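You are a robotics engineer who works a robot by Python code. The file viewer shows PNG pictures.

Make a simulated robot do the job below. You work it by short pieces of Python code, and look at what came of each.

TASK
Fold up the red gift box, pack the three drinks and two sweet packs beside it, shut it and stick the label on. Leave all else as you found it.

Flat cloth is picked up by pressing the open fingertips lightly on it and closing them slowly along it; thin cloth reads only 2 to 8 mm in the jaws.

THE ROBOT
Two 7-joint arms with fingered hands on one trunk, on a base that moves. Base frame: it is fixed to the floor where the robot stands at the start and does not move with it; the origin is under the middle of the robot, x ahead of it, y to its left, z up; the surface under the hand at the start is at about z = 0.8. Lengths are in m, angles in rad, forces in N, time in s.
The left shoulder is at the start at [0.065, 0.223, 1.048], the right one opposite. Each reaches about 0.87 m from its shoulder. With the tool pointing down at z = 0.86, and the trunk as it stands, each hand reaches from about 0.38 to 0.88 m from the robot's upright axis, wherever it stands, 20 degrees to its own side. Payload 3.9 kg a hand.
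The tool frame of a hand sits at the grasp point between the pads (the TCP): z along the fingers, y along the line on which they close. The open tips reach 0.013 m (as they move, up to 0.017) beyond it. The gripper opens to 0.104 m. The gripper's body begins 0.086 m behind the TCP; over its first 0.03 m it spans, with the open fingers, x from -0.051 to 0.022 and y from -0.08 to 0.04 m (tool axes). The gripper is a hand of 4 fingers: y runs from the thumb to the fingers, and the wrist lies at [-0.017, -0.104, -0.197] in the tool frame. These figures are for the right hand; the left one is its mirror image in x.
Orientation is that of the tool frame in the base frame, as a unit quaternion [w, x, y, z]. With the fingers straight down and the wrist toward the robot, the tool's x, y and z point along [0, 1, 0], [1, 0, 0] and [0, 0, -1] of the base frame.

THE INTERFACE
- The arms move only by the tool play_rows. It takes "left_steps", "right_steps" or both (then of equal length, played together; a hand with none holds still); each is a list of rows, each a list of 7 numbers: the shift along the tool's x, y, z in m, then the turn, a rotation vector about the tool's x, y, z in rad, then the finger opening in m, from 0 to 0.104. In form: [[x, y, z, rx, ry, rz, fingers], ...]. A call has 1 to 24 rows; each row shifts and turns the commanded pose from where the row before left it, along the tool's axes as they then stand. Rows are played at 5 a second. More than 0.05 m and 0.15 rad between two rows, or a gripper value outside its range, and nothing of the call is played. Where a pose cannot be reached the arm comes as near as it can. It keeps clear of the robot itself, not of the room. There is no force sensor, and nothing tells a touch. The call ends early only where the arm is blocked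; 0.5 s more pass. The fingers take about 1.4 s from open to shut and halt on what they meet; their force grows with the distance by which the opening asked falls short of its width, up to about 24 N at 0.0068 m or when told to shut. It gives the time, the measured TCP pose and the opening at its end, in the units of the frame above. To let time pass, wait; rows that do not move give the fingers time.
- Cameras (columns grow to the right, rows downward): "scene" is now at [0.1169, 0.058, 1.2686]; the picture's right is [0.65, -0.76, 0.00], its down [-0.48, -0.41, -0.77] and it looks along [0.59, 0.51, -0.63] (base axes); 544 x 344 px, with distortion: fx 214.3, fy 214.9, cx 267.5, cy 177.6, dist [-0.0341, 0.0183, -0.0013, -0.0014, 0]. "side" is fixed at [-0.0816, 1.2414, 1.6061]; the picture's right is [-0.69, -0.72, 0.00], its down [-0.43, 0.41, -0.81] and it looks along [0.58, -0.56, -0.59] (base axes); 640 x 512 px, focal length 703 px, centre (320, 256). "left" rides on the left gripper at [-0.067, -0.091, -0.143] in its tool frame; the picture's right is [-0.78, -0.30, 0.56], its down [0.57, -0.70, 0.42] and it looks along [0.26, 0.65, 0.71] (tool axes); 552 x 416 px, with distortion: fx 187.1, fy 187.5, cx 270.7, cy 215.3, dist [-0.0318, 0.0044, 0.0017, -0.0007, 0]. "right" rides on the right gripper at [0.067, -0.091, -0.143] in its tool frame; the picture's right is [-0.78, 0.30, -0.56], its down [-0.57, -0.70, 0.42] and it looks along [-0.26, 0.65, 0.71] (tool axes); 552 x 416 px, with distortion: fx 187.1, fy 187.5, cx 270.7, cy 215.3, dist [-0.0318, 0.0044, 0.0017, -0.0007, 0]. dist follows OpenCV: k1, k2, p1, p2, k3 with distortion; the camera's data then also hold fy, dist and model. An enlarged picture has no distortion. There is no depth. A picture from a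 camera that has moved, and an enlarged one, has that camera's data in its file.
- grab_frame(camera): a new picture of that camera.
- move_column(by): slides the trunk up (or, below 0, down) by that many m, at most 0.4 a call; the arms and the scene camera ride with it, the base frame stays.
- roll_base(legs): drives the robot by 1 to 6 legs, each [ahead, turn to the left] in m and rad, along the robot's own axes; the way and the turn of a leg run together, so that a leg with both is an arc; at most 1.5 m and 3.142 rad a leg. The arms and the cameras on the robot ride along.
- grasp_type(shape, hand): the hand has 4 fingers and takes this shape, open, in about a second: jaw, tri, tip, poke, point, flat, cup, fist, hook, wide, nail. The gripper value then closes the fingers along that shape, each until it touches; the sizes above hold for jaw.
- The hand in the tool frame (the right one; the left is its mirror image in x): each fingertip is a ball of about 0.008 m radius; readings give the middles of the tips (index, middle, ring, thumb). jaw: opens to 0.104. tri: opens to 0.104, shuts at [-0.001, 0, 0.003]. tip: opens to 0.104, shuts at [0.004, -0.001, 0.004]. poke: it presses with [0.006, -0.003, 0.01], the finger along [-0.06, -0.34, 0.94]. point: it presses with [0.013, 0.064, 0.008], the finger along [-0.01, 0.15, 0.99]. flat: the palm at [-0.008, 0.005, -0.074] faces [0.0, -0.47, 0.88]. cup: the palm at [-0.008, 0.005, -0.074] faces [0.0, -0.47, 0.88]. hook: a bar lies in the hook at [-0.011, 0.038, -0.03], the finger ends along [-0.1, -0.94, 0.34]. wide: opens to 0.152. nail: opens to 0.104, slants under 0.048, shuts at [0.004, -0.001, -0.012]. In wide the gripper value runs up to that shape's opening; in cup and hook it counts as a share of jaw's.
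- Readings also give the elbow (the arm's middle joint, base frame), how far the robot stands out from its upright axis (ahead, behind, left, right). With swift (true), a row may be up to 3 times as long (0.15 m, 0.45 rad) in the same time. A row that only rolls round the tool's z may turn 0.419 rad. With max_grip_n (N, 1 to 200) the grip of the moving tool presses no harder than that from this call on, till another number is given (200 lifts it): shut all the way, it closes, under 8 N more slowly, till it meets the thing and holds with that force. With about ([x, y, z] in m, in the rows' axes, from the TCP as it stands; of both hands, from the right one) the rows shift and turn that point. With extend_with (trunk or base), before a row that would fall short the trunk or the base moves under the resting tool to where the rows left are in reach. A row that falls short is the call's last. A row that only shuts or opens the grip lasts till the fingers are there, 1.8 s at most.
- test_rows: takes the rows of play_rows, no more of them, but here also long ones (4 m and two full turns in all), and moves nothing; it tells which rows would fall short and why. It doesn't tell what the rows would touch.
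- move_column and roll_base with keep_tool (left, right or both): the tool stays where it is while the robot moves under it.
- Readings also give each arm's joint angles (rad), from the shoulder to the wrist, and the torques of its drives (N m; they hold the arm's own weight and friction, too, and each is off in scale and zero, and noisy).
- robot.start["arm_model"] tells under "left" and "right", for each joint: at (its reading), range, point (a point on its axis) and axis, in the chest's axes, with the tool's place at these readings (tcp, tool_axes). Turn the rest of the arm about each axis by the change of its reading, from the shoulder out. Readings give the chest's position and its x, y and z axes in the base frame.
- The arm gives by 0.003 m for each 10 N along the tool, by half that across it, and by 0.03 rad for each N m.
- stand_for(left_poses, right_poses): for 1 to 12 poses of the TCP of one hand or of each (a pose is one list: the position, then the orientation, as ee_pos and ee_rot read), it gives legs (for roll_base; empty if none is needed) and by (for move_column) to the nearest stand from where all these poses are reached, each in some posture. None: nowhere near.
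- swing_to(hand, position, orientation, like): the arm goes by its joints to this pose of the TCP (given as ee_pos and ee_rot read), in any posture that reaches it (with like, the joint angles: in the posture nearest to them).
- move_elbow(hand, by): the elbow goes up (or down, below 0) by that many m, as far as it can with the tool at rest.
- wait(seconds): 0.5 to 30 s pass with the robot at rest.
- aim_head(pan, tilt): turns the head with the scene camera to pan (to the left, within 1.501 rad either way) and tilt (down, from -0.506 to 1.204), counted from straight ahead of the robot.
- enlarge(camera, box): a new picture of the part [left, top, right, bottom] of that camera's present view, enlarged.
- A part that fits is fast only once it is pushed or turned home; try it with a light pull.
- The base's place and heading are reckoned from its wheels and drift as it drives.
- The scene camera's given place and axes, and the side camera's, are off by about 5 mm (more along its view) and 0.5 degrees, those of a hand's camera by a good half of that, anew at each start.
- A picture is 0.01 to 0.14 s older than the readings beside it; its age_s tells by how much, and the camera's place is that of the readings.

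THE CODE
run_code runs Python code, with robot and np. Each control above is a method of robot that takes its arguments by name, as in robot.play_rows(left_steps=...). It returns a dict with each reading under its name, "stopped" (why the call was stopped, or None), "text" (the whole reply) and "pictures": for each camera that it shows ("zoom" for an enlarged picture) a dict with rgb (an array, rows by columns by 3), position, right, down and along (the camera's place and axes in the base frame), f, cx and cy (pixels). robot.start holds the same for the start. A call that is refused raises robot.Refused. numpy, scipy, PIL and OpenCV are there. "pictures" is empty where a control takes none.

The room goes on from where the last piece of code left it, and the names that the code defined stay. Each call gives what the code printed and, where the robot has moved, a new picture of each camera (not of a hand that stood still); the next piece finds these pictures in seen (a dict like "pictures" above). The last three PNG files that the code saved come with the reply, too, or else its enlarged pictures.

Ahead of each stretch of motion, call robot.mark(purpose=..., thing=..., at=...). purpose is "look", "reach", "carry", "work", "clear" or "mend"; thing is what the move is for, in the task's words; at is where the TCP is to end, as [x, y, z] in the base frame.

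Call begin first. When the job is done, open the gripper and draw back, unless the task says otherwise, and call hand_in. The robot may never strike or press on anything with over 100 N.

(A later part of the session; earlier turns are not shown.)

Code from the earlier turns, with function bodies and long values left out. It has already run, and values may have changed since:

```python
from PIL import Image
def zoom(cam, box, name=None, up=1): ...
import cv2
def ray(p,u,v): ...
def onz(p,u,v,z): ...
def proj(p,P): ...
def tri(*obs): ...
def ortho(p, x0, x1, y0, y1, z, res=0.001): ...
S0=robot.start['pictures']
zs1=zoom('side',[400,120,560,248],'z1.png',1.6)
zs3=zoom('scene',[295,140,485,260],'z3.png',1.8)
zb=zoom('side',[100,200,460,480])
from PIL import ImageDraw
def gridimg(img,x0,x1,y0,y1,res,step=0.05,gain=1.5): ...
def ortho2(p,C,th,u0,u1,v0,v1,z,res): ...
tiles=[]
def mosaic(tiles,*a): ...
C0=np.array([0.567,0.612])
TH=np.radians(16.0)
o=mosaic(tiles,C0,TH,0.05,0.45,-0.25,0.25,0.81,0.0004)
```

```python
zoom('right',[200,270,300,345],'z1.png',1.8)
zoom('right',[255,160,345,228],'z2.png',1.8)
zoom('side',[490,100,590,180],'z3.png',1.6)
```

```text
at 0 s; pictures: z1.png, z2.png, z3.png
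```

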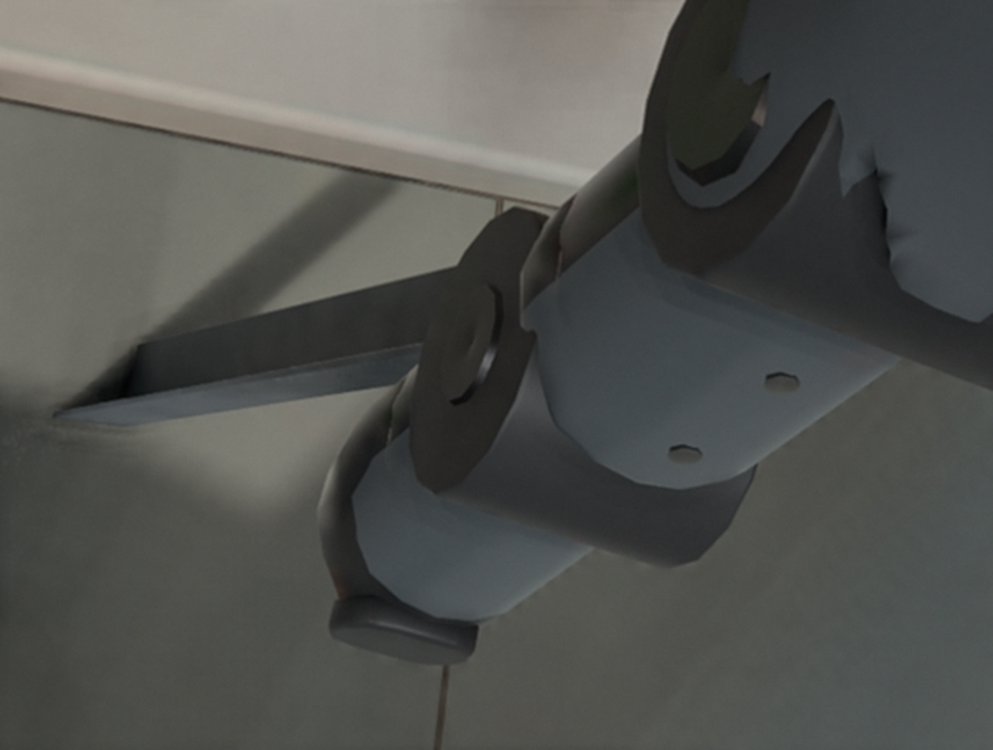

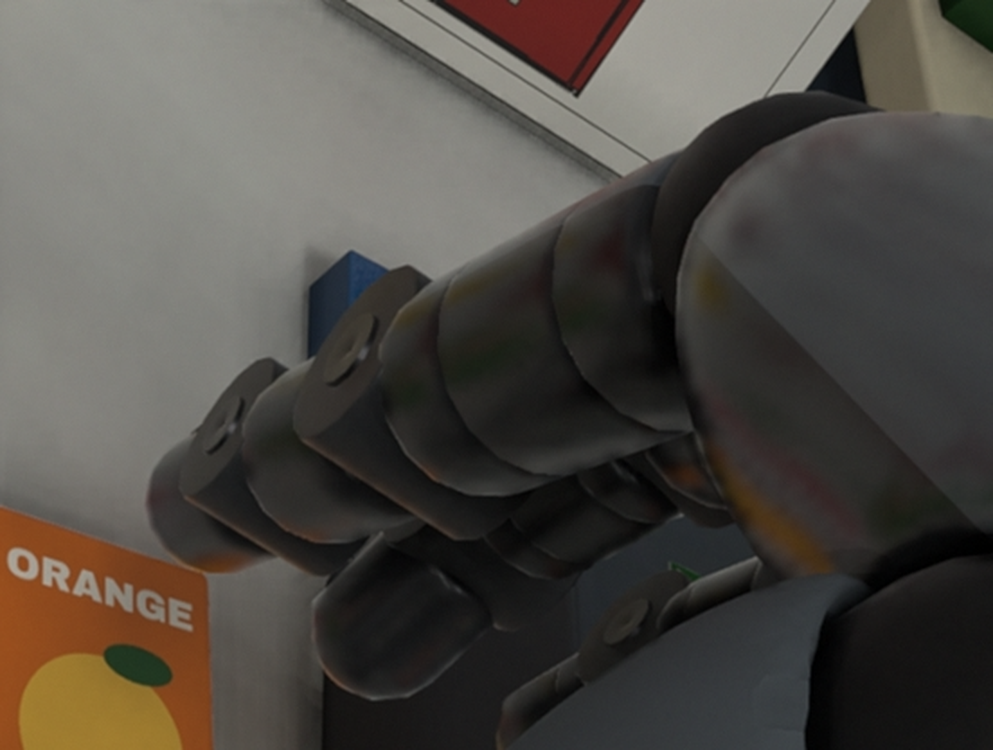

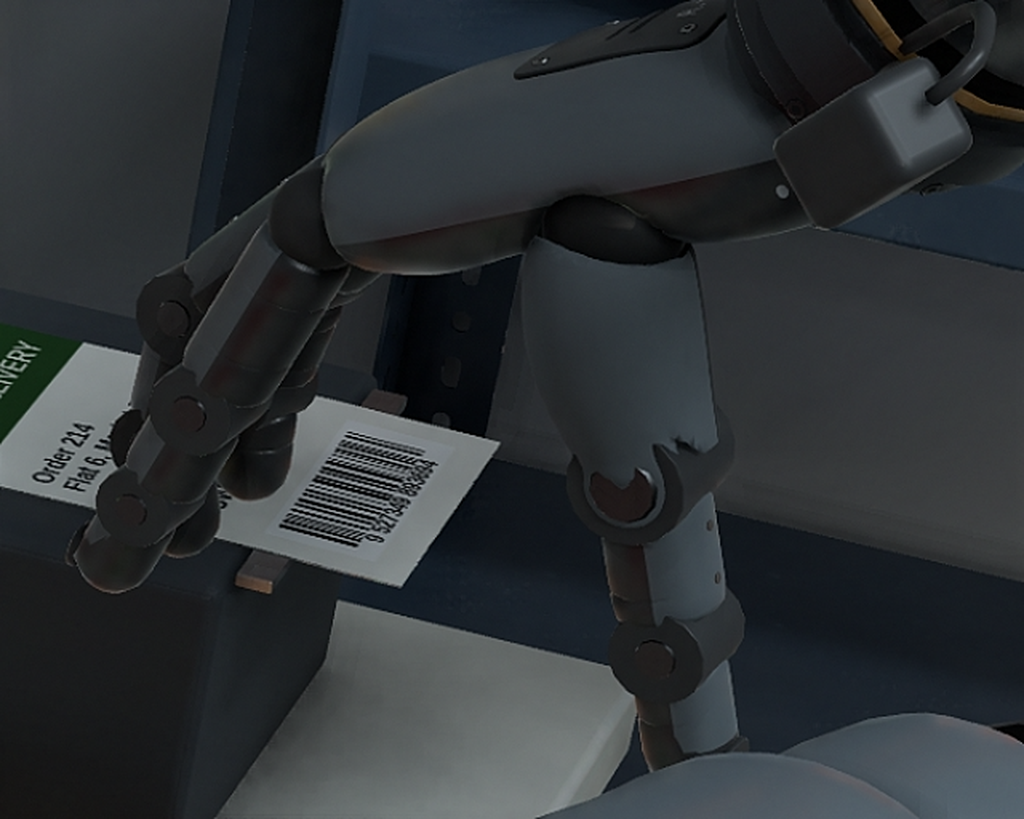

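```python
from scipy.spatial.transform import Rotation as Rot, Slerp
from scipy.optimize import least_squares
TH=np.radians(16.5); C0=np.array([0.5665,0.6103]); ZT=0.8075
def Rz(a): return Rot.from_rotvec([0,0,a]).as_matrix()
def Ry(a): return Rot.from_rotvec([0,a,0]).as_matrix()
def Rx(a): return Rot.from_rotvec([a,0,0]).as_matrix()
def W(p):  # table frame -> base
    return Rz(TH)@np.array(p,float)+np.array([C0[0],C0[1],ZT])
def B(P):
    return Rz(TH).T@(np.array(P,float)-np.array([C0[0],C0[1],ZT]))
AM=robot.start['arm_model']
def fk(h,q,full=False):
    m=AM[h];R=np.eye(3);t=np.zeros(3);pts=[];axs=[]
    for i in range(7):
        a=np.array(m['axis'][i]);a=a/np.linalg.norm(a);p=np.array(m['point'][i])
        pts.append(R@p+t);axs.append(R@a)
        Ri=Rot.from_rotvec(a*(q[i]-m['at'][i])).as_matrix()
        t=R@(p-Ri@p)+t;R=R@Ri
    P=R@np.array(m['tcp'])+t;Rt=R@np.array(m['tool_axes']).T
    return (P,Rt,np.array(pts),np.array(axs)) if full else (P,Rt)
# goods: corners of top faces, side zoom (x1.6) and scene zoom (x1.8)
g={'guava FL':((246,668),None),}
pairs={'orange far-left':((405,428),(392,298)),'orange far-right':((441,366),(477,313)),'orange near-left':((700,489),(398,432)),'orange near-right':((729,425),(498,448)),
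'lychee far-left':((271,528),(252,241)),'lychee near-left':((563,612),(219,352)),'guava far-left':((246,668),(107,229)),'guava far-right':((306,601),(181,248)),
'toffee far-left':((282,161),(548,234)),'label far-left':((506,159),(653,279)),'label near-left':((828,239),(683,444)),'label near-right':((889,149),(886,502)),'label far-right':((577,75),(828,311)),
'stand near-left bottom':((690,415),(558,470))}
for k,(a,b) in pairs.items():
    X,e=tri((zs1,a[0]/1.6,a[1]/1.6),(zs3,b[0]/1.8,b[1]/1.8)); print(k,B(X),np.round(e[0],4))
print(B([0,0,0]))
```

```text
orange far-left [-0.0594 -0.4974  0.0256] 0.0018
orange far-right [-0.0556 -0.541   0.0274] 0.0012
orange near-left [-0.1586 -0.5069  0.0256] 0.003
orange near-right [-0.1533 -0.5512  0.0276] 0.0011
lychee far-left [-0.0436 -0.4164  0.0258] 0.001
lychee near-left [-0.143  -0.4144  0.0259] 0.0016
guava far-left [-0.0688 -0.3337  0.0266] 0.0017
guava far-right [-0.0703 -0.3785  0.0277] 0.0008
toffee far-left [ 0.0156 -0.5758  0.0571] 0.0147
label far-left [-0.0482 -0.6091  0.0739] 0.0011
label near-left [-0.1614 -0.611   0.072 ] 0.0011
label near-right [-0.1612 -0.6854  0.0725] 0.0013
label far-right [-0.0479 -0.6817  0.0776] 0.0014
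stand near-left bottom [-0.1325 -0.5871  0.0058] 0.0023
[-0.7165 -0.4243 -0.8075]
at 0 s; pictures: none, as the robot has not moved
```

```python
R0=np.array([[0,1,0],[1,0,0],[0,0,-1.]])
def ori(yaw=0,tilt=0,roll=0):
    # table-frame tool orientation; yaw: heading of tool y; tilt>0: fingers point ahead (wrist sinks); roll>0: top leans to the right
    return Rz(np.radians(yaw))@Ry(-np.radians(tilt))@Rx(np.radians(roll))@R0
print(ori(0,30)[:,2], ori(0,0,30)[:,2])
LO={h:np.array(AM[h]['range'])[:,0] for h in AM};HI={h:np.array(AM[h]['range'])[:,1] for h in AM}
def ik(h,P,R,q0,w=0.0,it=150):
    q=np.array(q0,float);lo=LO[h];hi=HI[h];mid=(lo+hi)/2;half=(hi-lo)/2
    for k in range(it):
        p,r,pts,axs=fk(h,q,True)
        e=np.r_[P-p,0.3*Rot.from_matrix(R@r.T).as_rotvec()]
        J=np.vstack([np.cross(axs,p-pts).T,0.3*axs.T])
        Ji=J.T@np.linalg.inv(J@J.T+1e-4*np.eye(6))
        dq=Ji@e
        if w and k<it-15:
            s=(q-mid)/half; dq+=(np.eye(7)-Ji@J)@(-w*s**5)
        n=np.abs(dq).max()
        if n>0.3:dq*=0.3/n
        q=np.clip(q+dq,lo,hi)
        if not w and np.linalg.norm(e)<1e-5:break
    return q,np.linalg.norm(e)
QL=np.array([0.5,0.6,-0.3,1.5,0.3,-0.5,0])
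poses={'left':[('front',[-0.15,0.04,0],ori(0)),('side',[0,0.28,0],ori(-90)),('strad',[0,0.12,0.04],ori(-90)),('ear',[0.12,0.19,0],ori(-90)),('lid',[0.08,0.1,0.28],ori(-30,50)),('hold',[0,0.03,0],ori(-45))],
'right':[('side',[0,-0.28,0],ori(90)),('label',[-0.15,-0.65,0.08],ori(0,80)),('toffee',[0.04,-0.62,0],ori(0)),('drink',[-0.11,-0.5,0.01],ori(90)),('in',[0,0.05,0.01],ori(90)),('lab2',[-0.05,0,0.09],ori(0,80))]}
qs0={'left':np.array(robot.start['left_joint angles']),'right':np.array(robot.start['right_joint angles'])}
for ur,vr,zc in [(-0.6,-0.05,0.42),(-0.55,-0.05,0.42),(-0.6,-0.05,0.32),(-0.55,-0.05,0.5),(-0.65,-0.05,0.42)]:
    print(ur,vr,zc)
    for h in poses:
        for n,p,R in poses[h]:
            q,e=ik(h,np.array(p)-[ur,vr,zc],R,qs0[h],0.3,80)
            m=np.minimum(q-LO[h],HI[h]-q)
            print('  ',h,n,round(e,4),np.round(q,2),'margin',round(m.min(),2),'elbow',np.round(fk(h,q,True)[2][3]+[ur,vr,zc],2))
```

```text
[ 0.5    0.    -0.866] [ 0.     0.5   -0.866]
-0.6 -0.05 0.42
   left front 0.0 [-0.05  0.4  -0.77  2.05 -0.24 -1.29  0.87] margin 0.46 elbow [-0.53  0.27  0.15]
   left side 0.0 [ 0.74  0.79 -0.59  0.93  1.68 -1.42 -1.58] margin 0.59 elbow [-0.32  0.34  0.29]
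   left strad 0.0 [ 0.75  0.76 -0.72  1.35  1.62 -1.26 -1.14] margin 0.75 elbow [-0.32  0.33  0.29]
   left ear 0.0572 [ 1.09  0.44 -0.68  0.4   1.59 -1.36 -1.65] margin 0.36 elbow [-0.24  0.22  0.33]
   left lid 0.0 [ 0.31  0.58 -0.25  1.95  0.66 -0.5   0.04] margin 0.56 elbow [-0.41  0.32  0.2 ]
   left hold 0.0 [ 0.52  0.59 -0.78  1.6   0.78 -0.93  0.01] margin 0.91 elbow [-0.36  0.3   0.22]
   right side 0.6858 [ 1.13  0.47 -2.57  0.14  0.48  1.34 -3.  ] margin 0.0 elbow [-0.26 -0.34  0.3 ]
   right label 0.6999 [-0.02  1.93 -1.25  2.51 -2.86  1.98 -0.76] margin 0.0 elbow [-0.52 -0.55  0.5 ]
   right toffee 0.4081 [ 0.87  0.93 -1.93  0.2   0.13  0.68 -3.  ] margin 0.0 elbow [-0.33 -0.46  0.31]
   right drink 0.7678 [ 0.99  0.87 -2.38  0.27  0.3   1.48 -3.  ] margin 0.0 elbow [-0.31 -0.45  0.32]
   right in 0.5516 [ 1.3  -0.02 -2.54  0.16  0.36  1.   -3.  ] margin 0.0 elbow [-0.26 -0.19  0.31]
   right lab2 0.0126 [ 1.56 -0.35 -2.57  1.2  -2.79  2.01 -0.41] margin 0.0 elbow [-0.29 -0.1   0.36]
-0.55 -0.05 0.42
   left front 0.0 [-0.22  0.39 -0.8   2.15 -0.36 -1.28  0.85] margin 0.36 elbow [-0.53  0.26  0.15]
   left side 0.0 [ 0.53  0.94 -0.55  1.28  1.72 -1.36 -1.46] margin 0.65 elbow [-0.32  0.38  0.28]
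   left strad 0.0 [ 0.62  0.88 -0.71  1.62  1.6  -1.21 -1.03] margin 0.8 elbow [-0.3   0.36  0.28]
   left ear 0.0147 [ 1.05  0.46 -0.64  0.42  1.59 -1.38 -1.66] margin 0.39 elbow [-0.2   0.23  0.32]
   left lid 0.0 [ 0.16  0.59 -0.22  2.13  0.59 -0.53  0.09] margin 0.38 elbow [-0.4   0.32  0.18]
   left hold 0.0 [ 0.38  0.63 -0.76  1.8   0.67 -0.96  0.08] margin 0.72 elbow [-0.35  0.32  0.2 ]
   right side 0.5913 [ 0.79  0.62 -0.62  0.58 -1.48  1.35 -3.  ] margin 0.0 elbow [-0.25 -0.4   0.28]
   right label 0.2767 [ 0.89  0.69 -2.57  1.22 -2.86  2.01  0.64] margin 0.0 elbow [-0.27 -0.42  0.27]
   right toffee 0.2871 [ 0.41  1.   -0.28  0.64 -1.54  0.76 -3.  ] margin 0.0 elbow [-0.35 -0.5   0.29]
   right drink 0.7739 [ 0.78  0.85 -1.12  0.1  -0.86  1.57 -3.  ] margin 0.0 elbow [-0.27 -0.45  0.3 ]
   right in 0.4173 [ 1.01  0.19 -0.97  0.67 -1.54  1.01 -3.  ] margin 0.0 elbow [-0.21 -0.26  0.28]
   right lab2 0.0461 [ 1.61 -0.4  -2.57  1.3  -2.65  2.01 -0.34] margin 0.0 elbow [-0.25 -0.08  0.36]
-0.6 -0.05 0.32
   left front 0.0 [ 0.04  0.35 -0.71  2.26 -0.16 -1.59  0.77] margin 0.25 elbow [-0.49  0.25  0.04]
   left side 0.0 [ 0.79  1.   -0.64  1.2   1.84 -1.46 -1.39] margin 0.54 elbow [-0.33  0.38  0.24]
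   left strad 0.0 [ 0.87  0.91 -0.73  1.51  1.75 -1.32 -0.99] margin 0.68 elbow [-0.31  0.36  0.24]
   left ear 0.032 [ 1.22  0.5  -0.65  0.41  1.59 -1.5  -1.56] margin 0.38 elbow [-0.23  0.23  0.27]
   left lid 0.0 [ 0.48  0.72 -0.23  2.01  0.68 -0.64  0.26] margin 0.5 elbow [-0.37  0.35  0.14]
   left hold 0.0 [ 0.68  0.78 -0.82  1.81  0.92 -1.03  0.18] margin 0.7 elbow [-0.33  0.34  0.17]
   right side 0.5758 [ 1.02  0.64 -0.69  0.44 -1.43  1.48 -3.  ] margin 0.0 elbow [-0.26 -0.38  0.23]
   right label 0.412 [-1.15  2.57  0.11  1.58 -2.86  2.01  0.86] margin 0.0 elbow [-0.37 -0.47  0.44]
   right toffee 0.2463 [ 0.65  1.11 -0.47  0.61 -1.51  0.87 -3.  ] margin 0.0 elbow [-0.37 -0.51  0.24]
   right drink 0.7334 [ 0.98  0.91 -1.13  0.11 -0.93  1.7  -3.  ] margin 0.0 elbow [-0.3  -0.45  0.25]
   right in 0.4218 [ 1.22  0.16 -0.89  0.49 -1.49  1.16 -3.  ] margin 0.0 elbow [-0.24 -0.23  0.24]
   right lab2 0.0 [ 2.   -0.35 -2.47  1.52 -2.51  1.99 -0.28] margin 0.01 elbow [-0.3  -0.06  0.36]
-0.55 -0.05 0.5
   left front 0.0 [-0.19  0.44 -0.85  1.92 -0.4  -1.07  1.02] margin 0.59 elbow [-0.52  0.27  0.23]
   left side 0.0 [ 0.55  0.74 -0.53  0.99  1.6  -1.33 -1.65] margin 0.67 elbow [-0.31  0.34  0.33]
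   left strad 0.0 [ 0.55  0.72 -0.7   1.42  1.5  -1.17 -1.18] margin 0.83 elbow [-0.31  0.33  0.32]
   left ear 0.0475 [ 0.95  0.41 -0.68  0.43  1.59 -1.28 -1.72] margin 0.39 elbow [-0.21  0.23  0.37]
   left lid 0.0 [ 0.06  0.5  -0.25  2.03  0.68 -0.4  -0.14] margin 0.48 elbow [-0.43  0.31  0.25]
   left hold 0.0 [ 0.32  0.49 -0.75  1.57  0.62 -0.83 -0.06] margin 0.9 elbow [-0.36  0.29  0.26]
   right side 0.7505 [ 1.12  0.48 -2.57  0.41  0.9   1.26 -3.  ] margin 0.0 elbow [-0.21 -0.35  0.38]
   right label 0.236 [ 0.39  0.58 -2.57  0.42 -2.86  1.99  0.53] margin 0.0 elbow [-0.39 -0.41  0.26]
   right toffee 0.4921 [ 0.72  0.89 -2.02  0.24  0.51  0.6  -3.  ] margin 0.0 elbow [-0.31 -0.46  0.35]
   right drink 0.7972 [ 0.86  0.83 -2.42  0.28  0.37  1.37 -3.  ] margin 0.0 elbow [-0.28 -0.45  0.37]
   right in 0.5741 [ 1.14 -0.04 -2.33  0.16  0.14  0.88 -3.  ] margin 0.0 elbow [-0.23 -0.2   0.35]
   right lab2 0.069 [ 1.19 -0.4  -2.57  0.95 -2.86  2.01 -0.47] margin 0.0 elbow [-0.27 -0.11  0.36]
-0.65 -0.05 0.42
   left front 0.0 [ 0.13  0.44 -0.78  1.93 -0.1  -1.28  0.93] margin 0.58 elbow [-0.52  0.28  0.16]
   left side 0.0192 [ 1.08  0.53 -0.6   0.25  1.59 -1.48 -1.85] margin 0.22 elbow [-0.3   0.25  0.34]
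   left strad 0.0 [ 0.91  0.59 -0.7   0.98  1.6  -1.33 -1.29] margin 0.68 elbow [-0.33  0.28  0.3 ]
   left ear 0.0938 [ 1.12  0.42 -0.71  0.38  1.59 -1.3  -1.65] margin 0.34 elbow [-0.29  0.22  0.34]
   left lid 0.0 [ 0.46  0.59 -0.29  1.75  0.75 -0.44 -0.01] margin 0.76 elbow [-0.42  0.31  0.22]
   left hold 0.0 [ 0.67  0.52 -0.79  1.37  0.89 -0.89 -0.1 ] margin 0.92 elbow [-0.37  0.27  0.23]
   right side 0.731 [ 1.34  0.47 -2.57  0.42  1.05  1.69 -3.  ] margin 0.0 elbow [-0.29 -0.33  0.36]
   right label 0.6782 [ 0.18  1.9  -1.35  2.51 -2.86  1.81 -0.71] margin 0.0 elbow [-0.57 -0.56  0.49]
   right toffee 0.615 [ 1.13  0.84 -2.57  0.26  1.17  1.19 -2.97] margin 0.0 elbow [-0.34 -0.44  0.34]
   right drink 0.8282 [ 1.03  0.67 -2.54  0.23  1.37  2.01 -2.93] margin 0.0 elbow [-0.34 -0.4   0.3 ]
   right in 0.738 [ 1.6   0.06 -2.57  0.46  1.27  1.82 -3.  ] margin 0.0 elbow [-0.28 -0.19  0.4 ]
   right lab2 0.01 [ 1.5  -0.3  -2.57  1.06 -2.86  1.91 -0.44] margin 0.0 elbow [-0.33 -0.11  0.35]
at 0 s; pictures: none, as the robot has not moved
```

```python
q=np.array([0.5,0.6,-0.7,1.6,0.8,-0.9,0.1])
print(fk('left',q));print(fk('right',q))
QN=q.copy()
for ur,vr,zc in [(-0.55,-0.05,0.42),(-0.55,-0.0,0.42),(-0.52,-0.03,0.45)]:
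    print(ur,vr,zc)
    for h in poses:
        for n,p,R in poses[h]:
            q,e=ik(h,np.array(p)-[ur,vr,zc],R,QN,0.3,80)
            m=np.minimum(q-LO[h],HI[h]-q)
            print('  ',h,n,round(e,4),np.round(q,2),'margin',round(m.min(),2),'elbow',np.round(fk(h,q,True)[2][3]+[ur,vr,zc],2))
zoom('side',[440,300,640,512],'z1.png',1.5)
```

```text
(array([ 0.6161,  0.0961, -0.4049]), array([[ 0.6014,  0.7989, -0.0126],
       [ 0.7942, -0.5994, -0.1002],
       [-0.0876,  0.0503, -0.9949]]))
(array([ 0.6161, -0.0964, -0.405 ]), array([[-0.6014,  0.7989, -0.0124],
       [ 0.7942,  0.5994,  0.1003],
       [ 0.0876,  0.0505, -0.9949]]))
-0.55 -0.05 0.42
   left front 0.0 [-0.19  0.44 -0.82  2.16 -0.34 -1.29  0.9 ] margin 0.35 elbow [-0.52  0.28  0.15]
   left side 0.0 [ 0.54  0.95 -0.57  1.28  1.74 -1.34 -1.46] margin 0.66 elbow [-0.32  0.38  0.29]
   left strad 0.0 [ 0.64  0.9  -0.74  1.62  1.63 -1.19 -1.03] margin 0.82 elbow [-0.3   0.37  0.29]
   left ear 0.0131 [ 1.02  0.49 -0.64  0.51  1.59 -1.38 -1.62] margin 0.48 elbow [-0.21  0.24  0.31]
   left lid 0.0 [ 0.18  0.77 -0.33  2.11  0.43 -0.4   0.39] margin 0.41 elbow [-0.4   0.36  0.22]
   left hold 0.0 [ 0.44  0.71 -0.84  1.81  0.7  -0.91  0.15] margin 0.71 elbow [-0.34  0.33  0.22]
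   right side 0.0 [ 0.56  0.89 -0.67  1.47  1.65 -1.22 -1.23] margin 0.79 elbow [-0.32 -0.47  0.28]
   right label 0.0 [-0.39  0.72  0.01  1.12  0.46  1.24  0.43] margin 0.76 elbow [-0.56 -0.46  0.21]
   right toffee 0.0 [ 0.29  1.02 -0.31  1.16  1.2  -0.75 -0.18] margin 1.12 elbow [-0.38 -0.51  0.28]
   right drink 0.0 [ 0.14  1.19 -0.28  1.45  1.87 -1.42 -1.65] margin 0.59 elbow [-0.42 -0.54  0.31]
   right in 0.0 [ 0.91  0.33 -1.06  1.32  1.33 -0.98 -0.66] margin 0.73 elbow [-0.23 -0.3   0.26]
   right lab2 0.0 [-0.01  0.11 -1.02  1.59  1.05  1.12 -1.22] margin 0.52 elbow [-0.47 -0.28  0.13]
-0.55 -0.0 0.42
   left front 0.0 [-0.14  0.31 -0.91  2.07 -0.42 -1.34  0.93] margin 0.44 elbow [-0.5   0.29  0.14]
   left side 0.0 [ 0.54  0.93 -0.62  1.4   1.7  -1.28 -1.34] margin 0.73 elbow [-0.32  0.43  0.28]
   left strad 0.0 [ 0.69  0.83 -0.81  1.64  1.56 -1.14 -0.93] margin 0.86 elbow [-0.29  0.4   0.28]
   left ear 0.0034 [ 1.08  0.39 -0.66  0.42  1.58 -1.33 -1.6 ] margin 0.39 elbow [-0.2   0.26  0.32]
   left lid 0.0 [ 0.24  0.65 -0.42  2.09  0.24 -0.47  0.48] margin 0.42 elbow [-0.38  0.38  0.2 ]
   left hold 0.0 [ 0.5   0.6  -0.91  1.75  0.61 -0.93  0.25] margin 0.76 elbow [-0.32  0.35  0.21]
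   right side 0.0 [ 0.54  0.93 -0.62  1.4   1.7  -1.28 -1.34] margin 0.73 elbow [-0.32 -0.43  0.28]
   right label 0.0 [-0.24  0.82 -0.11  0.82  0.55  1.37  0.52] margin 0.63 elbow [-0.52 -0.43  0.22]
   right toffee 0.0 [ 0.43  0.96 -0.22  0.86  1.29 -0.81 -0.47] margin 0.83 elbow [-0.35 -0.45  0.28]
   right drink 0.0 [ 0.22  1.19 -0.31  1.25  1.89 -1.5  -1.79] margin 0.51 elbow [-0.41 -0.49  0.32]
   right in 0.0 [ 0.84  0.45 -1.01  1.43  1.35 -1.02 -0.71] margin 0.85 elbow [-0.24 -0.29  0.26]
   right lab2 0.0 [-0.12  0.19 -0.92  1.7   0.97  1.03 -1.13] margin 0.59 elbow [-0.5  -0.25  0.13]
-0.52 -0.03 0.45
   left front 0.0 [-0.23  0.45 -0.92  2.1  -0.45 -1.23  1.02] margin 0.41 elbow [-0.5   0.3   0.18]
   left side 0.0 [ 0.43  0.95 -0.56  1.41  1.69 -1.27 -1.43] margin 0.74 elbow [-0.32  0.41  0.3 ]
   left strad 0.0 [ 0.56  0.89 -0.77  1.7   1.55 -1.11 -0.99] margin 0.81 elbow [-0.29  0.39  0.3 ]
   left ear 0.0 [ 0.9   0.49 -0.63  0.67  1.55 -1.33 -1.56] margin 0.63 elbow [-0.19  0.27  0.32]
   left lid 0.0 [ 0.09  0.74 -0.39  2.15  0.21 -0.35  0.51] margin 0.37 elbow [-0.4   0.38  0.23]
   left hold 0.0 [ 0.36  0.65 -0.88  1.81  0.56 -0.88  0.2 ] margin 0.7 elbow [-0.33  0.34  0.23]
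   right side 0.0 [ 0.45  0.92 -0.64  1.52  1.63 -1.19 -1.28] margin 0.82 elbow [-0.31 -0.46  0.29]
   right label 0.0 [-0.31  0.72 -0.05  0.86  0.46  1.41  0.48] margin 0.6 elbow [-0.51 -0.44  0.24]
   right toffee 0.0 [ 0.23  1.01 -0.27  1.12  1.26 -0.7  -0.29] margin 1.08 elbow [-0.37 -0.49  0.3 ]
   right drink 0.0 [ 0.05  1.17 -0.24  1.42  1.85 -1.41 -1.74] margin 0.6 elbow [-0.41 -0.52  0.33]
   right in 0.0 [ 0.8   0.39 -1.07  1.43  1.25 -0.95 -0.64] margin 0.8 elbow [-0.22 -0.31  0.27]
   right lab2 0.0 [-0.1   0.14 -1.02  1.56  0.94  1.16 -1.12] margin 0.54 elbow [-0.47 -0.27  0.16]
at 0 s; pictures: z1.png
```

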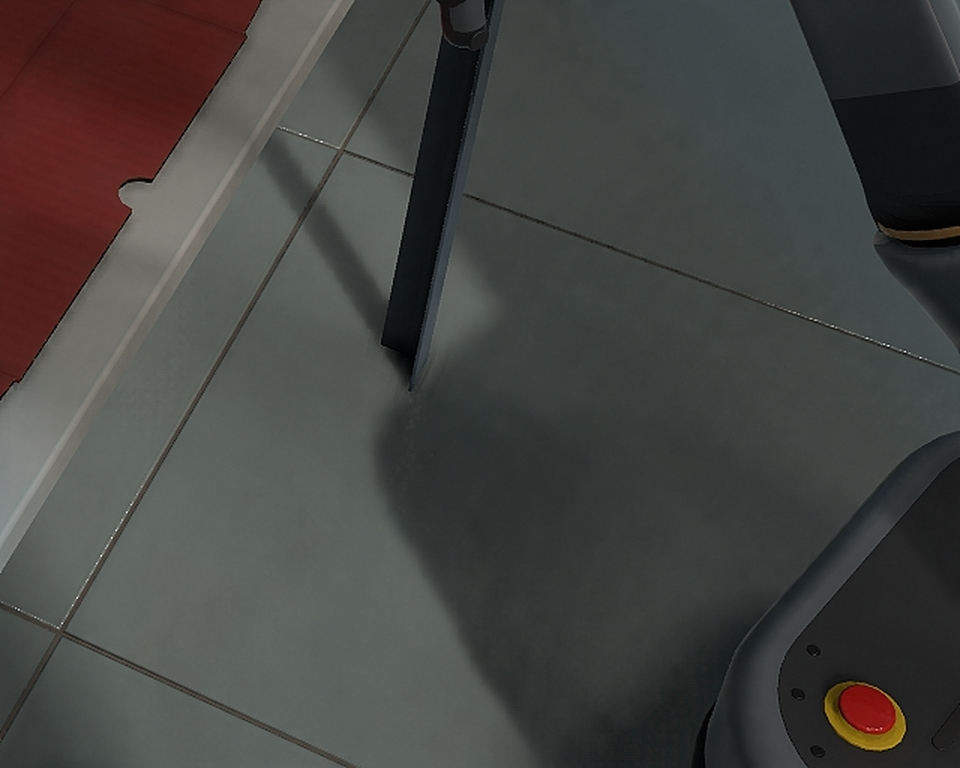

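```python
def show(r,keys=None):
    for k,v in r.items():
        if k in('pictures','text','arm_model'):continue
        if keys is None or any(s in k for s in keys): print(k,v)
robot.mark(purpose='reach',thing='red gift box',at=[0.3596,0.5046,1.116])
r=robot.move_column(by=0.18)
r=robot.aim_head(pan=1.45,tilt=0.7)
show(r)
```

```text
stopped None
clock 4.2
left_ee_pos [0.36, 0.5042, 1.1159]
left_ee_rot [0.0, 0.707, 0.707, 0.0]
left_width 0.1038
left_shape jaw
left_fingertips [[-0.012, 0.0591, 0.0034], [0.0122, 0.0594, 0.0047], [0.0352, 0.0598, -0.0001], [-0.0002, -0.0603, 0.0014]]
left_joint angles [-0.26, 0.843, 0.939, 2.313, 1.244, -1.787, 0.066]
left_joint torques [3.65, 10.36, 5.34, 2.99, -0.47, 0.75, 0.03]
left_elbow [0.0195, 0.4564, 1.0571]
right_ee_pos [0.5126, 0.1027, 1.1219]
right_ee_rot [0.0, 0.707, 0.707, 0.0]
right_width 0.1039
right_shape jaw
right_fingertips [[0.0123, 0.0588, 0.0029], [-0.0112, 0.06, 0.0045], [-0.0359, 0.0593, -0.0004], [-0.0002, -0.0602, 0.0012]]
right_joint angles [1.709, 0.592, -1.203, 1.625, -1.988, 1.553, -1.763]
right_joint torques [16.49, 5.16, 8.88, -0.97, 0.08, -0.15, -0.02]
right_elbow [0.3728, -0.2561, 1.3151]
trunk travel left (down, up) [-0.68, 0.26]
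robot x, y, heading [0.0015, 0.0028, -0.001]
stands out [0.589, 0.235, 0.557, 0.313]
chest position [0.0014, -0.0007, 1.2279]
chest axes [[1.0, 0.0, -0.0001], [0.0, 1.0, -0.0002], [0.0001, 0.0002, 1.0]]
head pan, tilt [1.45, 0.7]
at 4 s; pictures: scene, right, left, side
```

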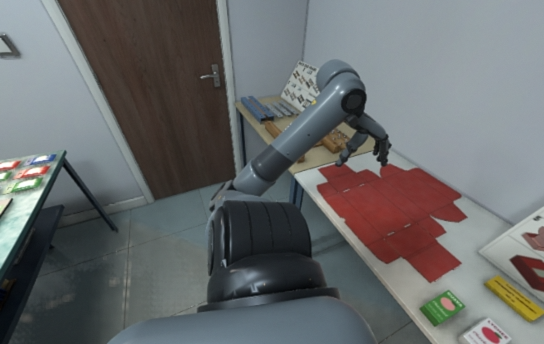

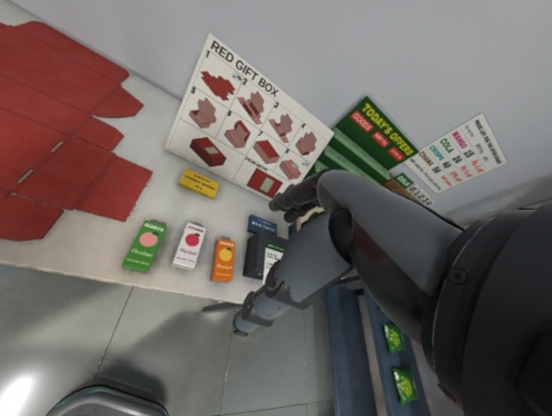

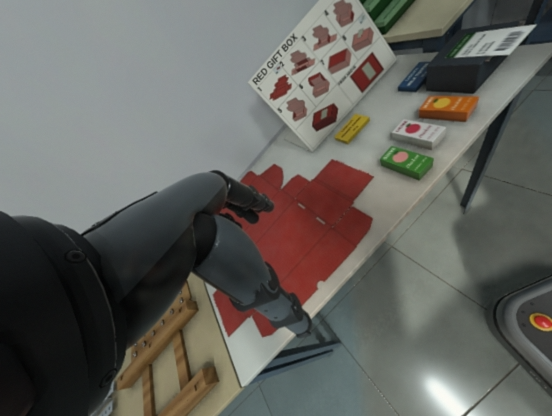

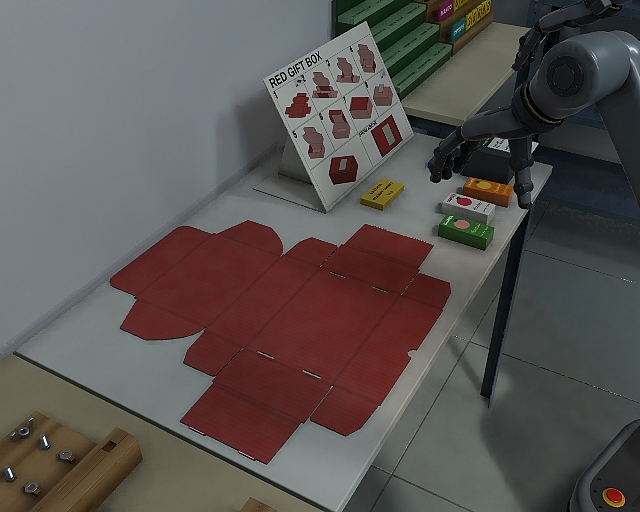

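```python
p=seen['scene']
print(onz(p,116,231,0), onz(p,67,150,0.8), onz(p,0,280,0.8), onz(p,150,203,0), onz(p,235,178,0))
S1=dict(seen)
zoom('right',[150,20,350,210],'z1.png',1.8)
```

```text
[-1.0408  1.2681  0.    ] [-0.9324  1.2194  0.8   ] [-0.6965  0.4728  0.8   ] [-0.8548  1.5595  0.    ] [-0.0713  1.8252  0.    ]
at 4 s; pictures: z1.png
```

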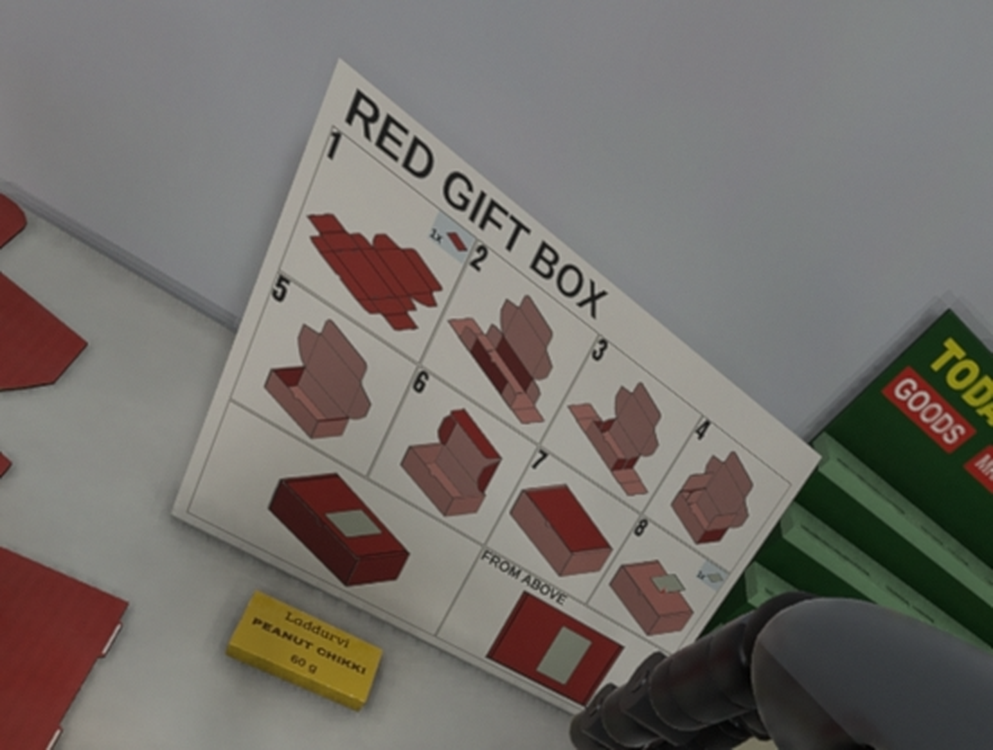

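```python
T=W([-0.55,-0.02,0])[:2]; d=T-np.array([0.0015,0.0028]); a=np.arctan2(d[1],d[0])
print(T,d,a)
robot.mark(purpose='reach',thing='red gift box',at=list(W([-0.19,0.48,0.31])))
r=robot.roll_base(legs=[[0,float(a+0.001)],[float(np.linalg.norm(d)),0],[0,float(TH-a)]])
r=robot.aim_head(pan=0.0,tilt=0.85)
show(r)
```

```text
[0.0448 0.4349] [0.0433 0.4321] 1.4708574562888435
stopped None
clock 15.9
left_ee_pos [0.2504, 1.0259, 1.115]
left_ee_rot [0.0, 0.598, 0.802, 0.0]
left_width 0.1038
left_shape jaw
left_fingertips [[-0.012, 0.0591, 0.0034], [0.0122, 0.0594, 0.0047], [0.0352, 0.0598, -0.0001], [-0.0002, -0.0603, 0.0014]]
left_joint angles [-0.26, 0.843, 0.939, 2.313, 1.244, -1.787, 0.068]
left_joint torques [3.76, 10.38, 5.28, 3.08, -0.47, 0.77, 0.04]
left_elbow [-0.0585, 0.8798, 1.0545]
right_ee_pos [0.5129, 0.6854, 1.122]
right_ee_rot [0.001, 0.597, 0.802, 0.0]
right_width 0.1039
right_shape jaw
right_fingertips [[0.0123, 0.0588, 0.0029], [-0.0112, 0.06, 0.0045], [-0.0359, 0.0593, -0.0004], [-0.0002, -0.0602, 0.0012]]
right_joint angles [1.709, 0.59, -1.203, 1.623, -1.986, 1.552, -1.765]
right_joint torques [16.2, 4.9, 9.04, -1.35, 0.02, -0.23, -0.11]
right_elbow [0.4798, 0.3029, 1.3126]
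trunk travel left (down, up) [-0.68, 0.26]
robot x, y, heading [0.0513, 0.4436, 0.287]
stands out [0.589, 0.235, 0.557, 0.313]
chest position [0.0507, 0.4399, 1.2269]
chest axes [[0.9579, 0.287, -0.0001], [-0.287, 0.9579, -0.0002], [0.0001, 0.0002, 1.0]]
head pan, tilt [0.002, 0.85]
at 16 s; pictures: scene, right, left, side
```

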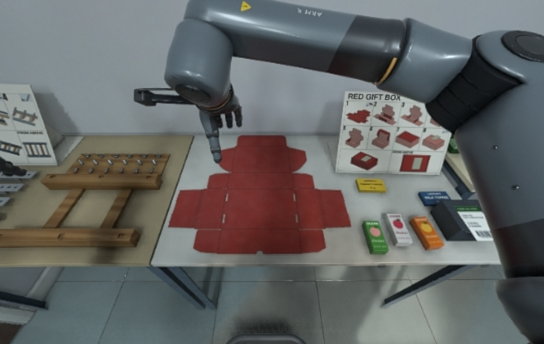

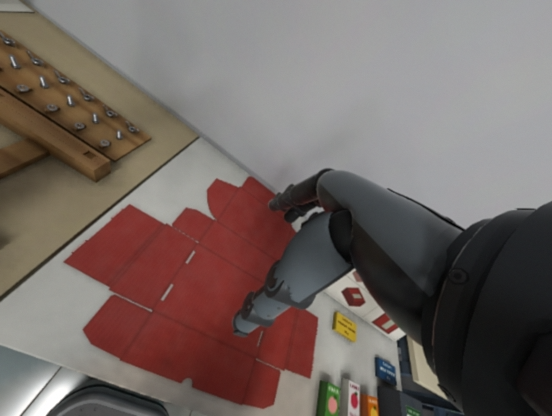

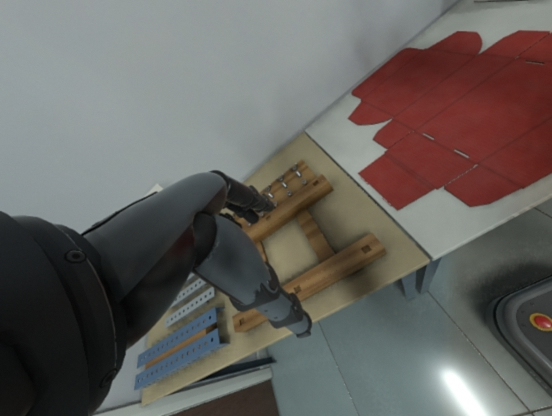

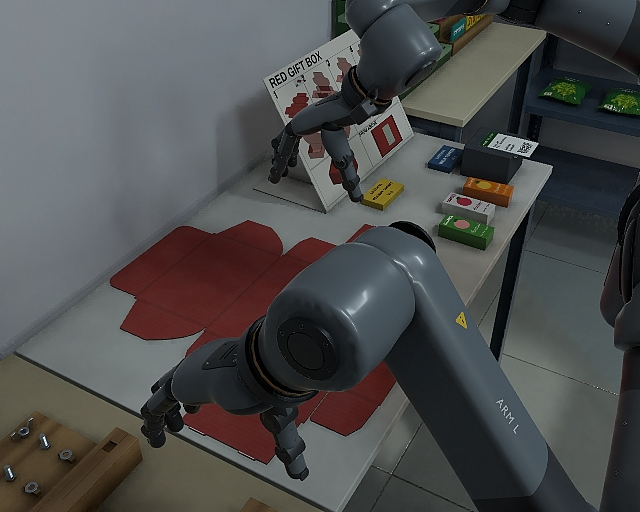

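```python
from scipy.ndimage import distance_transform_edt, map_coordinates
half=[(-0.1647,0.0),(-0.1647,0.125),(-0.1628,0.125),(-0.159,0.1766),(-0.1465,0.2018),(-0.088,0.2018),(-0.083,0.2114),(-0.079,0.2114),(-0.0758,0.2984),(0.0758,0.2984),(0.079,0.2114),(0.083,0.2114),(0.088,0.2018),(0.1465,0.2018),(0.159,0.1766),(0.1628,0.125),(0.166,0.117),(0.174,0.14),(0.197,0.167),(0.234,0.191),(0.291,0.191),(0.317,0.117),(0.324,0.1125),(0.38,0.1125),(0.40,0.092),(0.40,0)]
segs=[((-0.1647,0.02),(-0.1647,0.12)),((-0.1625,0.13),(-0.1593,0.172)),((-0.143,0.2018),(-0.092,0.2018)),((-0.0787,0.22),(-0.076,0.293)),((-0.02,0.2984),(0.02,0.2984)),((0.0787,0.22),(0.076,0.293)),((0.143,0.2018),(0.092,0.2018)),((0.238,0.191),(0.287,0.191)),((0.293,0.185),(0.315,0.123)),((0.33,0.1125),(0.375,0.1125)),((0.4,0.085),(0.4,0.0))]
SP=[];SN=[]
for a,b in segs:
    for s in(1,-1):
        A=np.array(a)*[1,s];Bb=np.array(b)*[1,s];t=(Bb-A)/np.linalg.norm(Bb-A);n=np.array([t[1],-t[0]])
        poly=np.array(half+[(x,-y) for x,y in half[::-1]],np.float32)
        if cv2.pointPolygonTest(poly,tuple(map(float,(A+Bb)/2+0.003*n)),False)>0:n=-n
        for k in np.linspace(0,1,6):SP.append(A+k*(Bb-A));SN.append(n)
SP=np.array(SP);SN=np.array(SN)
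r_now=r
cams={'scene':zoom('scene',[160,125,360,260]),'right':zoom('right',[55,165,335,415]),'left':zoom('left',[335,10,552,220]),'side0':zb}
def P3(x,pts): return np.c_[pts@Rz(x[3])[:2,:2].T+x[:2],np.full(len(pts),x[2])]
def edges(p,x,rng=0.012):
    out=[];g=p['rgb'][...,1].astype(float);rr=p['rgb'][...,0].astype(float)
    for i,(s,n) in enumerate(zip(SP,SN)):
        ts=np.linspace(-rng,rng,97);uv=proj(p,P3(x,s+ts[:,None]*n))
        if uv.min()<2 or uv[:,0].max()>g.shape[1]-3 or uv[:,1].max()>g.shape[0]-3:continue
        G=map_coordinates(g,uv[:,::-1].T,order=1);R_=map_coordinates(rr,uv[:,::-1].T,order=1)
        if R_[:6].mean()<1.6*G[:6].mean() or G[-6:].mean()<G[:6].mean()*1.7:continue
        th=(G[:6].mean()+G[-6:].mean())/2;k=np.argmax(G>th)
        if k<2:continue
        f=(th-G[k-1])/(G[k]-G[k-1]);out.append((i,*(uv[k-1]+f*(uv[k]-uv[k-1]))))
    return np.array(out)
def fitcam(p,x0,freez=True):
    x=np.array(x0,float)
    for it,rg in enumerate([0.016,0.008,0.006]):
        E=edges(p,x,rg);idx=E[:,0].astype(int)
        def res(y):
            z=y[2] if freez else x0[2]
            P=np.array([onz(p,u,v,z) for u,v in E[:,1:]])[:,:2]
            q=(P-y[:2])@Rz(y[3])[:2,:2]
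            return ((q-SP[idx])*SN[idx]).sum(1)
        s=least_squares(res,x,loss='soft_l1',f_scale=0.0005);x=s.x
    return x,len(E),np.std(s.fun)
for k,p in cams.items():
    print(k,fitcam(p,[C0[0],C0[1],0.81,TH]),fitcam(p,[C0[0],C0[1],0.81,TH],False))
```

```text
scene (array([0.5621, 0.6213, 0.8122, 0.2949]), 125, np.float64(0.0008041838156118268)) (array([0.5634, 0.6216, 0.81  , 0.296 ]), 125, np.float64(0.0009562439506321848))
right (array([0.561 , 0.6173, 0.8056, 0.2932]), 103, np.float64(0.00030321508656775645)) (array([0.5607, 0.6171, 0.8094, 0.2938]), 101, np.float64(0.001321669463173049))
left (array([0.56  , 0.6168, 0.8087, 0.2931]), 92, np.float64(0.0004893113329589092)) (array([0.5582, 0.6176, 4.4029, 0.2919]), 92, np.float64(0.000582454586439453))
Traceback (most recent call last):
  File "code15", line 39, in <module>
    print(k,fitcam(p,[C0[0],C0[1],0.81,TH]),fitcam(p,[C0[0],C0[1],0.81,TH],False))
                                            ~~~~~~^^^^^^^^^^^^^^^^^^^^^^^^^^^^^^^
  File "code15", line 30, in fitcam
    E=edges(p,x,rg);idx=E[:,0].astype(int)
                        ~^^^^^
IndexError: too many indices for array: array is 1-dimensional, but 2 were indexed
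at 16 s; pictures: 042_zoom.png, 043_zoom.png, 044_zoom.png
```

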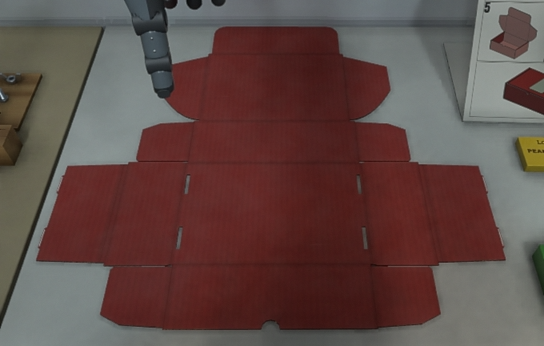

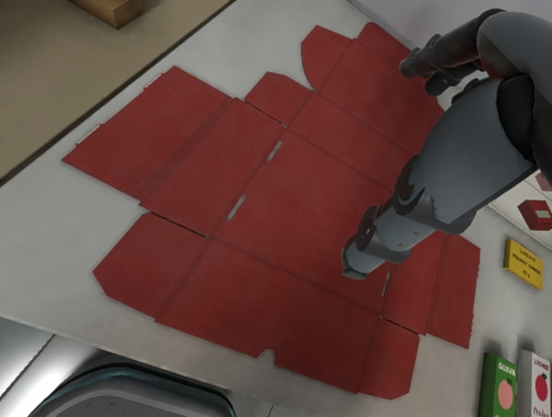

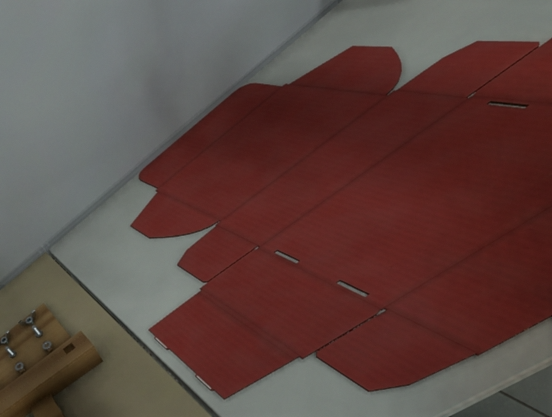

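```python
OLD=(np.array([0.5665,0.6103,0.8075]),np.radians(16.5))
C0=np.array([0.5607,0.6175]);TH=0.2935;ZT=0.8055
def camT(p,name=None):
    q=dict(p)
    side=np.linalg.norm(np.array(p['position'])-[-0.0816,1.2414,1.6061])<0.01
    if side: R=Rz(OLD[1]).T;q['position']=R@(np.array(p['position'])-OLD[0])
    else: R=Rz(TH).T;q['position']=B(p['position'])
    for k in('right','down','along'):q[k]=R@np.array(p[k])
    return q
def q2R(q): return Rot.from_quat([q[1],q[2],q[3],q[0]]).as_matrix()
def R2q(R): x=Rot.from_matrix(R).as_quat();return [float(x[3]),float(x[0]),float(x[1]),float(x[2])]
last=r_now
def meas(h,r=None):
    r=r or last
    return B(r[h+'_ee_pos']),Rz(TH).T@q2R(r[h+'_ee_rot'])
def tips(h,r=None):
    r=r or last;p,R=meas(h,r);return p+np.array(r[h+'_fingertips'])@R.T
CMD={h:[*meas(h),0.104] for h in('left','right')}
def chest(r=None):
    r=r or last
    return B(r['chest position']),Rz(TH).T@np.array(r['chest axes']).T
def ikT(h,p,R,q0=None,w=0.3):
    c,A=chest();return ik(h,A.T@(np.array(p)-c),A.T@R,QN if q0 is None else q0,w,80)
def fkT(h,q):
    c,A=chest();p,R,pts,ax=fk(h,q,True);return c+A@p,A@R,c+pts@A.T
print(chest())
tg={'right':([0.035,-0.07,0.10],ori(75)),'left':([-0.17,0.04,0.12],ori(0))}
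for h,(p,R) in tg.items():
    q,e=ikT(h,p,R);print(h,q,e);q0=np.array(last[h+'_joint angles'])
    for s in np.linspace(0,1,9):
        P,Rr,pts=fkT(h,q0+(q-q0)*s);print('  ',np.round(P,3),np.round(Rr[:,2],2),'elb',np.round(pts[3],2),'wr',np.round(pts[5],2))
```

```text
(array([-0.5396, -0.0225,  0.4214]), array([[ 1.    ,  0.0024,  0.0002],
       [-0.0024,  1.    ,  0.0002],
       [-0.0001, -0.0002,  1.    ]]))
right [ 0.8175  0.772  -0.8813  1.7212  1.3655 -1.0502 -0.4272] 2.8871863630350433e-16
   [-0.028  0.079  0.315] [-0. -0. -1.] elb [-0.17 -0.28  0.51] wr [-0.13  0.06  0.51]
   [-0.111  0.156  0.324] [-0.42  0.45 -0.79] elb [-0.17 -0.29  0.48] wr [-0.13  0.04  0.52]
   [-0.148  0.207  0.407] [-0.58  0.78 -0.23] elb [-0.17 -0.31  0.45] wr [-0.11  0.02  0.52]
   [-0.101  0.211  0.506] [-0.32  0.87  0.38] elb [-0.17 -0.33  0.42] wr [-0.08 -0.01  0.52]
   [0.014 0.166 0.549] [0.26 0.71 0.66] elb [-0.18 -0.34  0.39] wr [-0.04 -0.04  0.5 ]
   [0.134 0.09  0.495] [0.81 0.41 0.42] elb [-0.19 -0.36  0.37] wr [-0.01 -0.08  0.46]
   [0.191 0.012 0.36 ] [ 0.97  0.14 -0.18] elb [-0.21 -0.37  0.34] wr [ 0.02 -0.12  0.42]
   [ 0.153 -0.042  0.206] [ 0.64  0.   -0.77] elb [-0.23 -0.39  0.32] wr [ 0.03 -0.15  0.36]
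   [ 0.035 -0.07   0.1  ] [-0.  0. -1.] elb [-0.25 -0.4   0.3 ] wr [ 0.02 -0.18  0.3 ]
left [-0.3165  0.0296 -0.8552  2.384  -0.5909 -1.5856  0.5096] 3.9242420522754565e-16
   [-0.179  0.48   0.31 ] [ 0.  0. -1.] elb [-0.52  0.43  0.25] wr [-0.28  0.5   0.51]
   [-0.168  0.464  0.236] [-0.11 -0.02 -0.99] elb [-0.52  0.41  0.22] wr [-0.25  0.48  0.44]
   [-0.162  0.431  0.169] [-0.2  -0.02 -0.98] elb [-0.52  0.38  0.2 ] wr [-0.23  0.44  0.38]
   [-0.159  0.384  0.115] [-0.26 -0.01 -0.97] elb [-0.52  0.35  0.18] wr [-0.21  0.39  0.33]
   [-0.159  0.324  0.077] [-0.29  0.02 -0.96] elb [-0.53  0.32  0.16] wr [-0.2   0.32  0.3 ]
   [-0.159  0.256  0.057] [-0.27  0.04 -0.96] elb [-0.53  0.29  0.15] wr [-0.21  0.25  0.27]
   [-0.16   0.183  0.057] [-0.22  0.05 -0.97] elb [-0.53  0.25  0.14] wr [-0.22  0.18  0.27]
   [-0.164  0.109  0.078] [-0.13  0.04 -0.99] elb [-0.54  0.22  0.14] wr [-0.24  0.12  0.29]
   [-0.17  0.04  0.12] [-0.  0. -1.] elb [-0.54  0.18  0.14] wr [-0.27  0.06  0.32]
at 16 s; pictures: none, as the robot has not moved
```

```python
def swing(h,p,R,like=None):
    global last
    kw={} if like is None else {'like':[float(x) for x in like]}
    r=robot.swing_to(hand=h,position=[float(x) for x in W(p)],orientation=R2q(Rz(TH)@R),**kw)
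    last=r;CMD[h][0]=np.array(p,float);CMD[h][1]=R.copy();return r
def mark(pu,th,p): robot.mark(purpose=pu,thing=th,at=[float(x) for x in W(p)])
def stat(hs=('left','right'),r=None):
    r=r or last
    for h in hs:
        p,R=meas(h,r);c=CMD[h]
        print(h,'p',p,'dp mm',np.round((p-c[0])*1000,1),'dR',np.round(Rot.from_matrix(R@c[1].T).as_rotvec(),3),'w',r[h+'_width'],r[h+'_shape'],'q',np.round(r[h+'_joint angles'],2),'tq',r[h+'_joint torques'])
        print('   tips',np.round(tips(h,r),4).tolist())
    if r['stopped']:print('STOPPED',r['stopped'])
p,R=[0.035,-0.06,0.10],ori(75)
q,e=ikT('right',p,R)
mark('reach','red gift box',[0.035,-0.06,0.012])
try:
    r=swing('right',p,R,q);print(r['text'][:300]);stat()
except robot.Refused as ex: print('refused',ex)
```

```text
clock: 20.7
left_ee_pos: [0.2504, 1.0259, 1.1149]
left_ee_rot: [0.0, 0.598, 0.802, 0.0]
left_width: 0.1038
left_shape: jaw
left_fingertips: [[-0.012, 0.0591, 0.0034], [0.0122, 0.0594, 0.0047], [0.0352, 0.0598, -0.0001], [-0.0002, -0.0603, 0.0014]]
left_joint angles: [-0.26, 0.843, 0.939, 2.313, 1.24
left p [-0.1789  0.4807  0.3094] dp mm [ 0.   0.  -0.1] dR [0. 0. 0.] w 0.1038 jaw q [-0.26  0.84  0.94  2.31  1.24 -1.79  0.07] tq [3.53, 10.35, 5.28, 3.24, -0.44, 0.73, 0.03]
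   tips [[-0.1198, 0.4685, 0.306], [-0.1194, 0.4927, 0.3047], [-0.1189, 0.5157, 0.3095], [-0.2392, 0.4808, 0.308]]
right p [ 0.035  -0.0592  0.0992] dp mm [-0.   0.8 -0.8] dR [-0.001  0.004  0.002] w 0.104 jaw q [ 0.82  0.74 -0.88  1.71  1.35 -1.06 -0.42] tq [17.4, 3.88, 8.62, 4.33, -0.6, 0.49, -0.04]
   tips [[0.0382, 0.0008, 0.0962], [0.0612, -0.004, 0.0945], [0.0849, -0.011, 0.0993], [0.0197, -0.1174, 0.0981]]
at 21 s; pictures: scene, right, side
```

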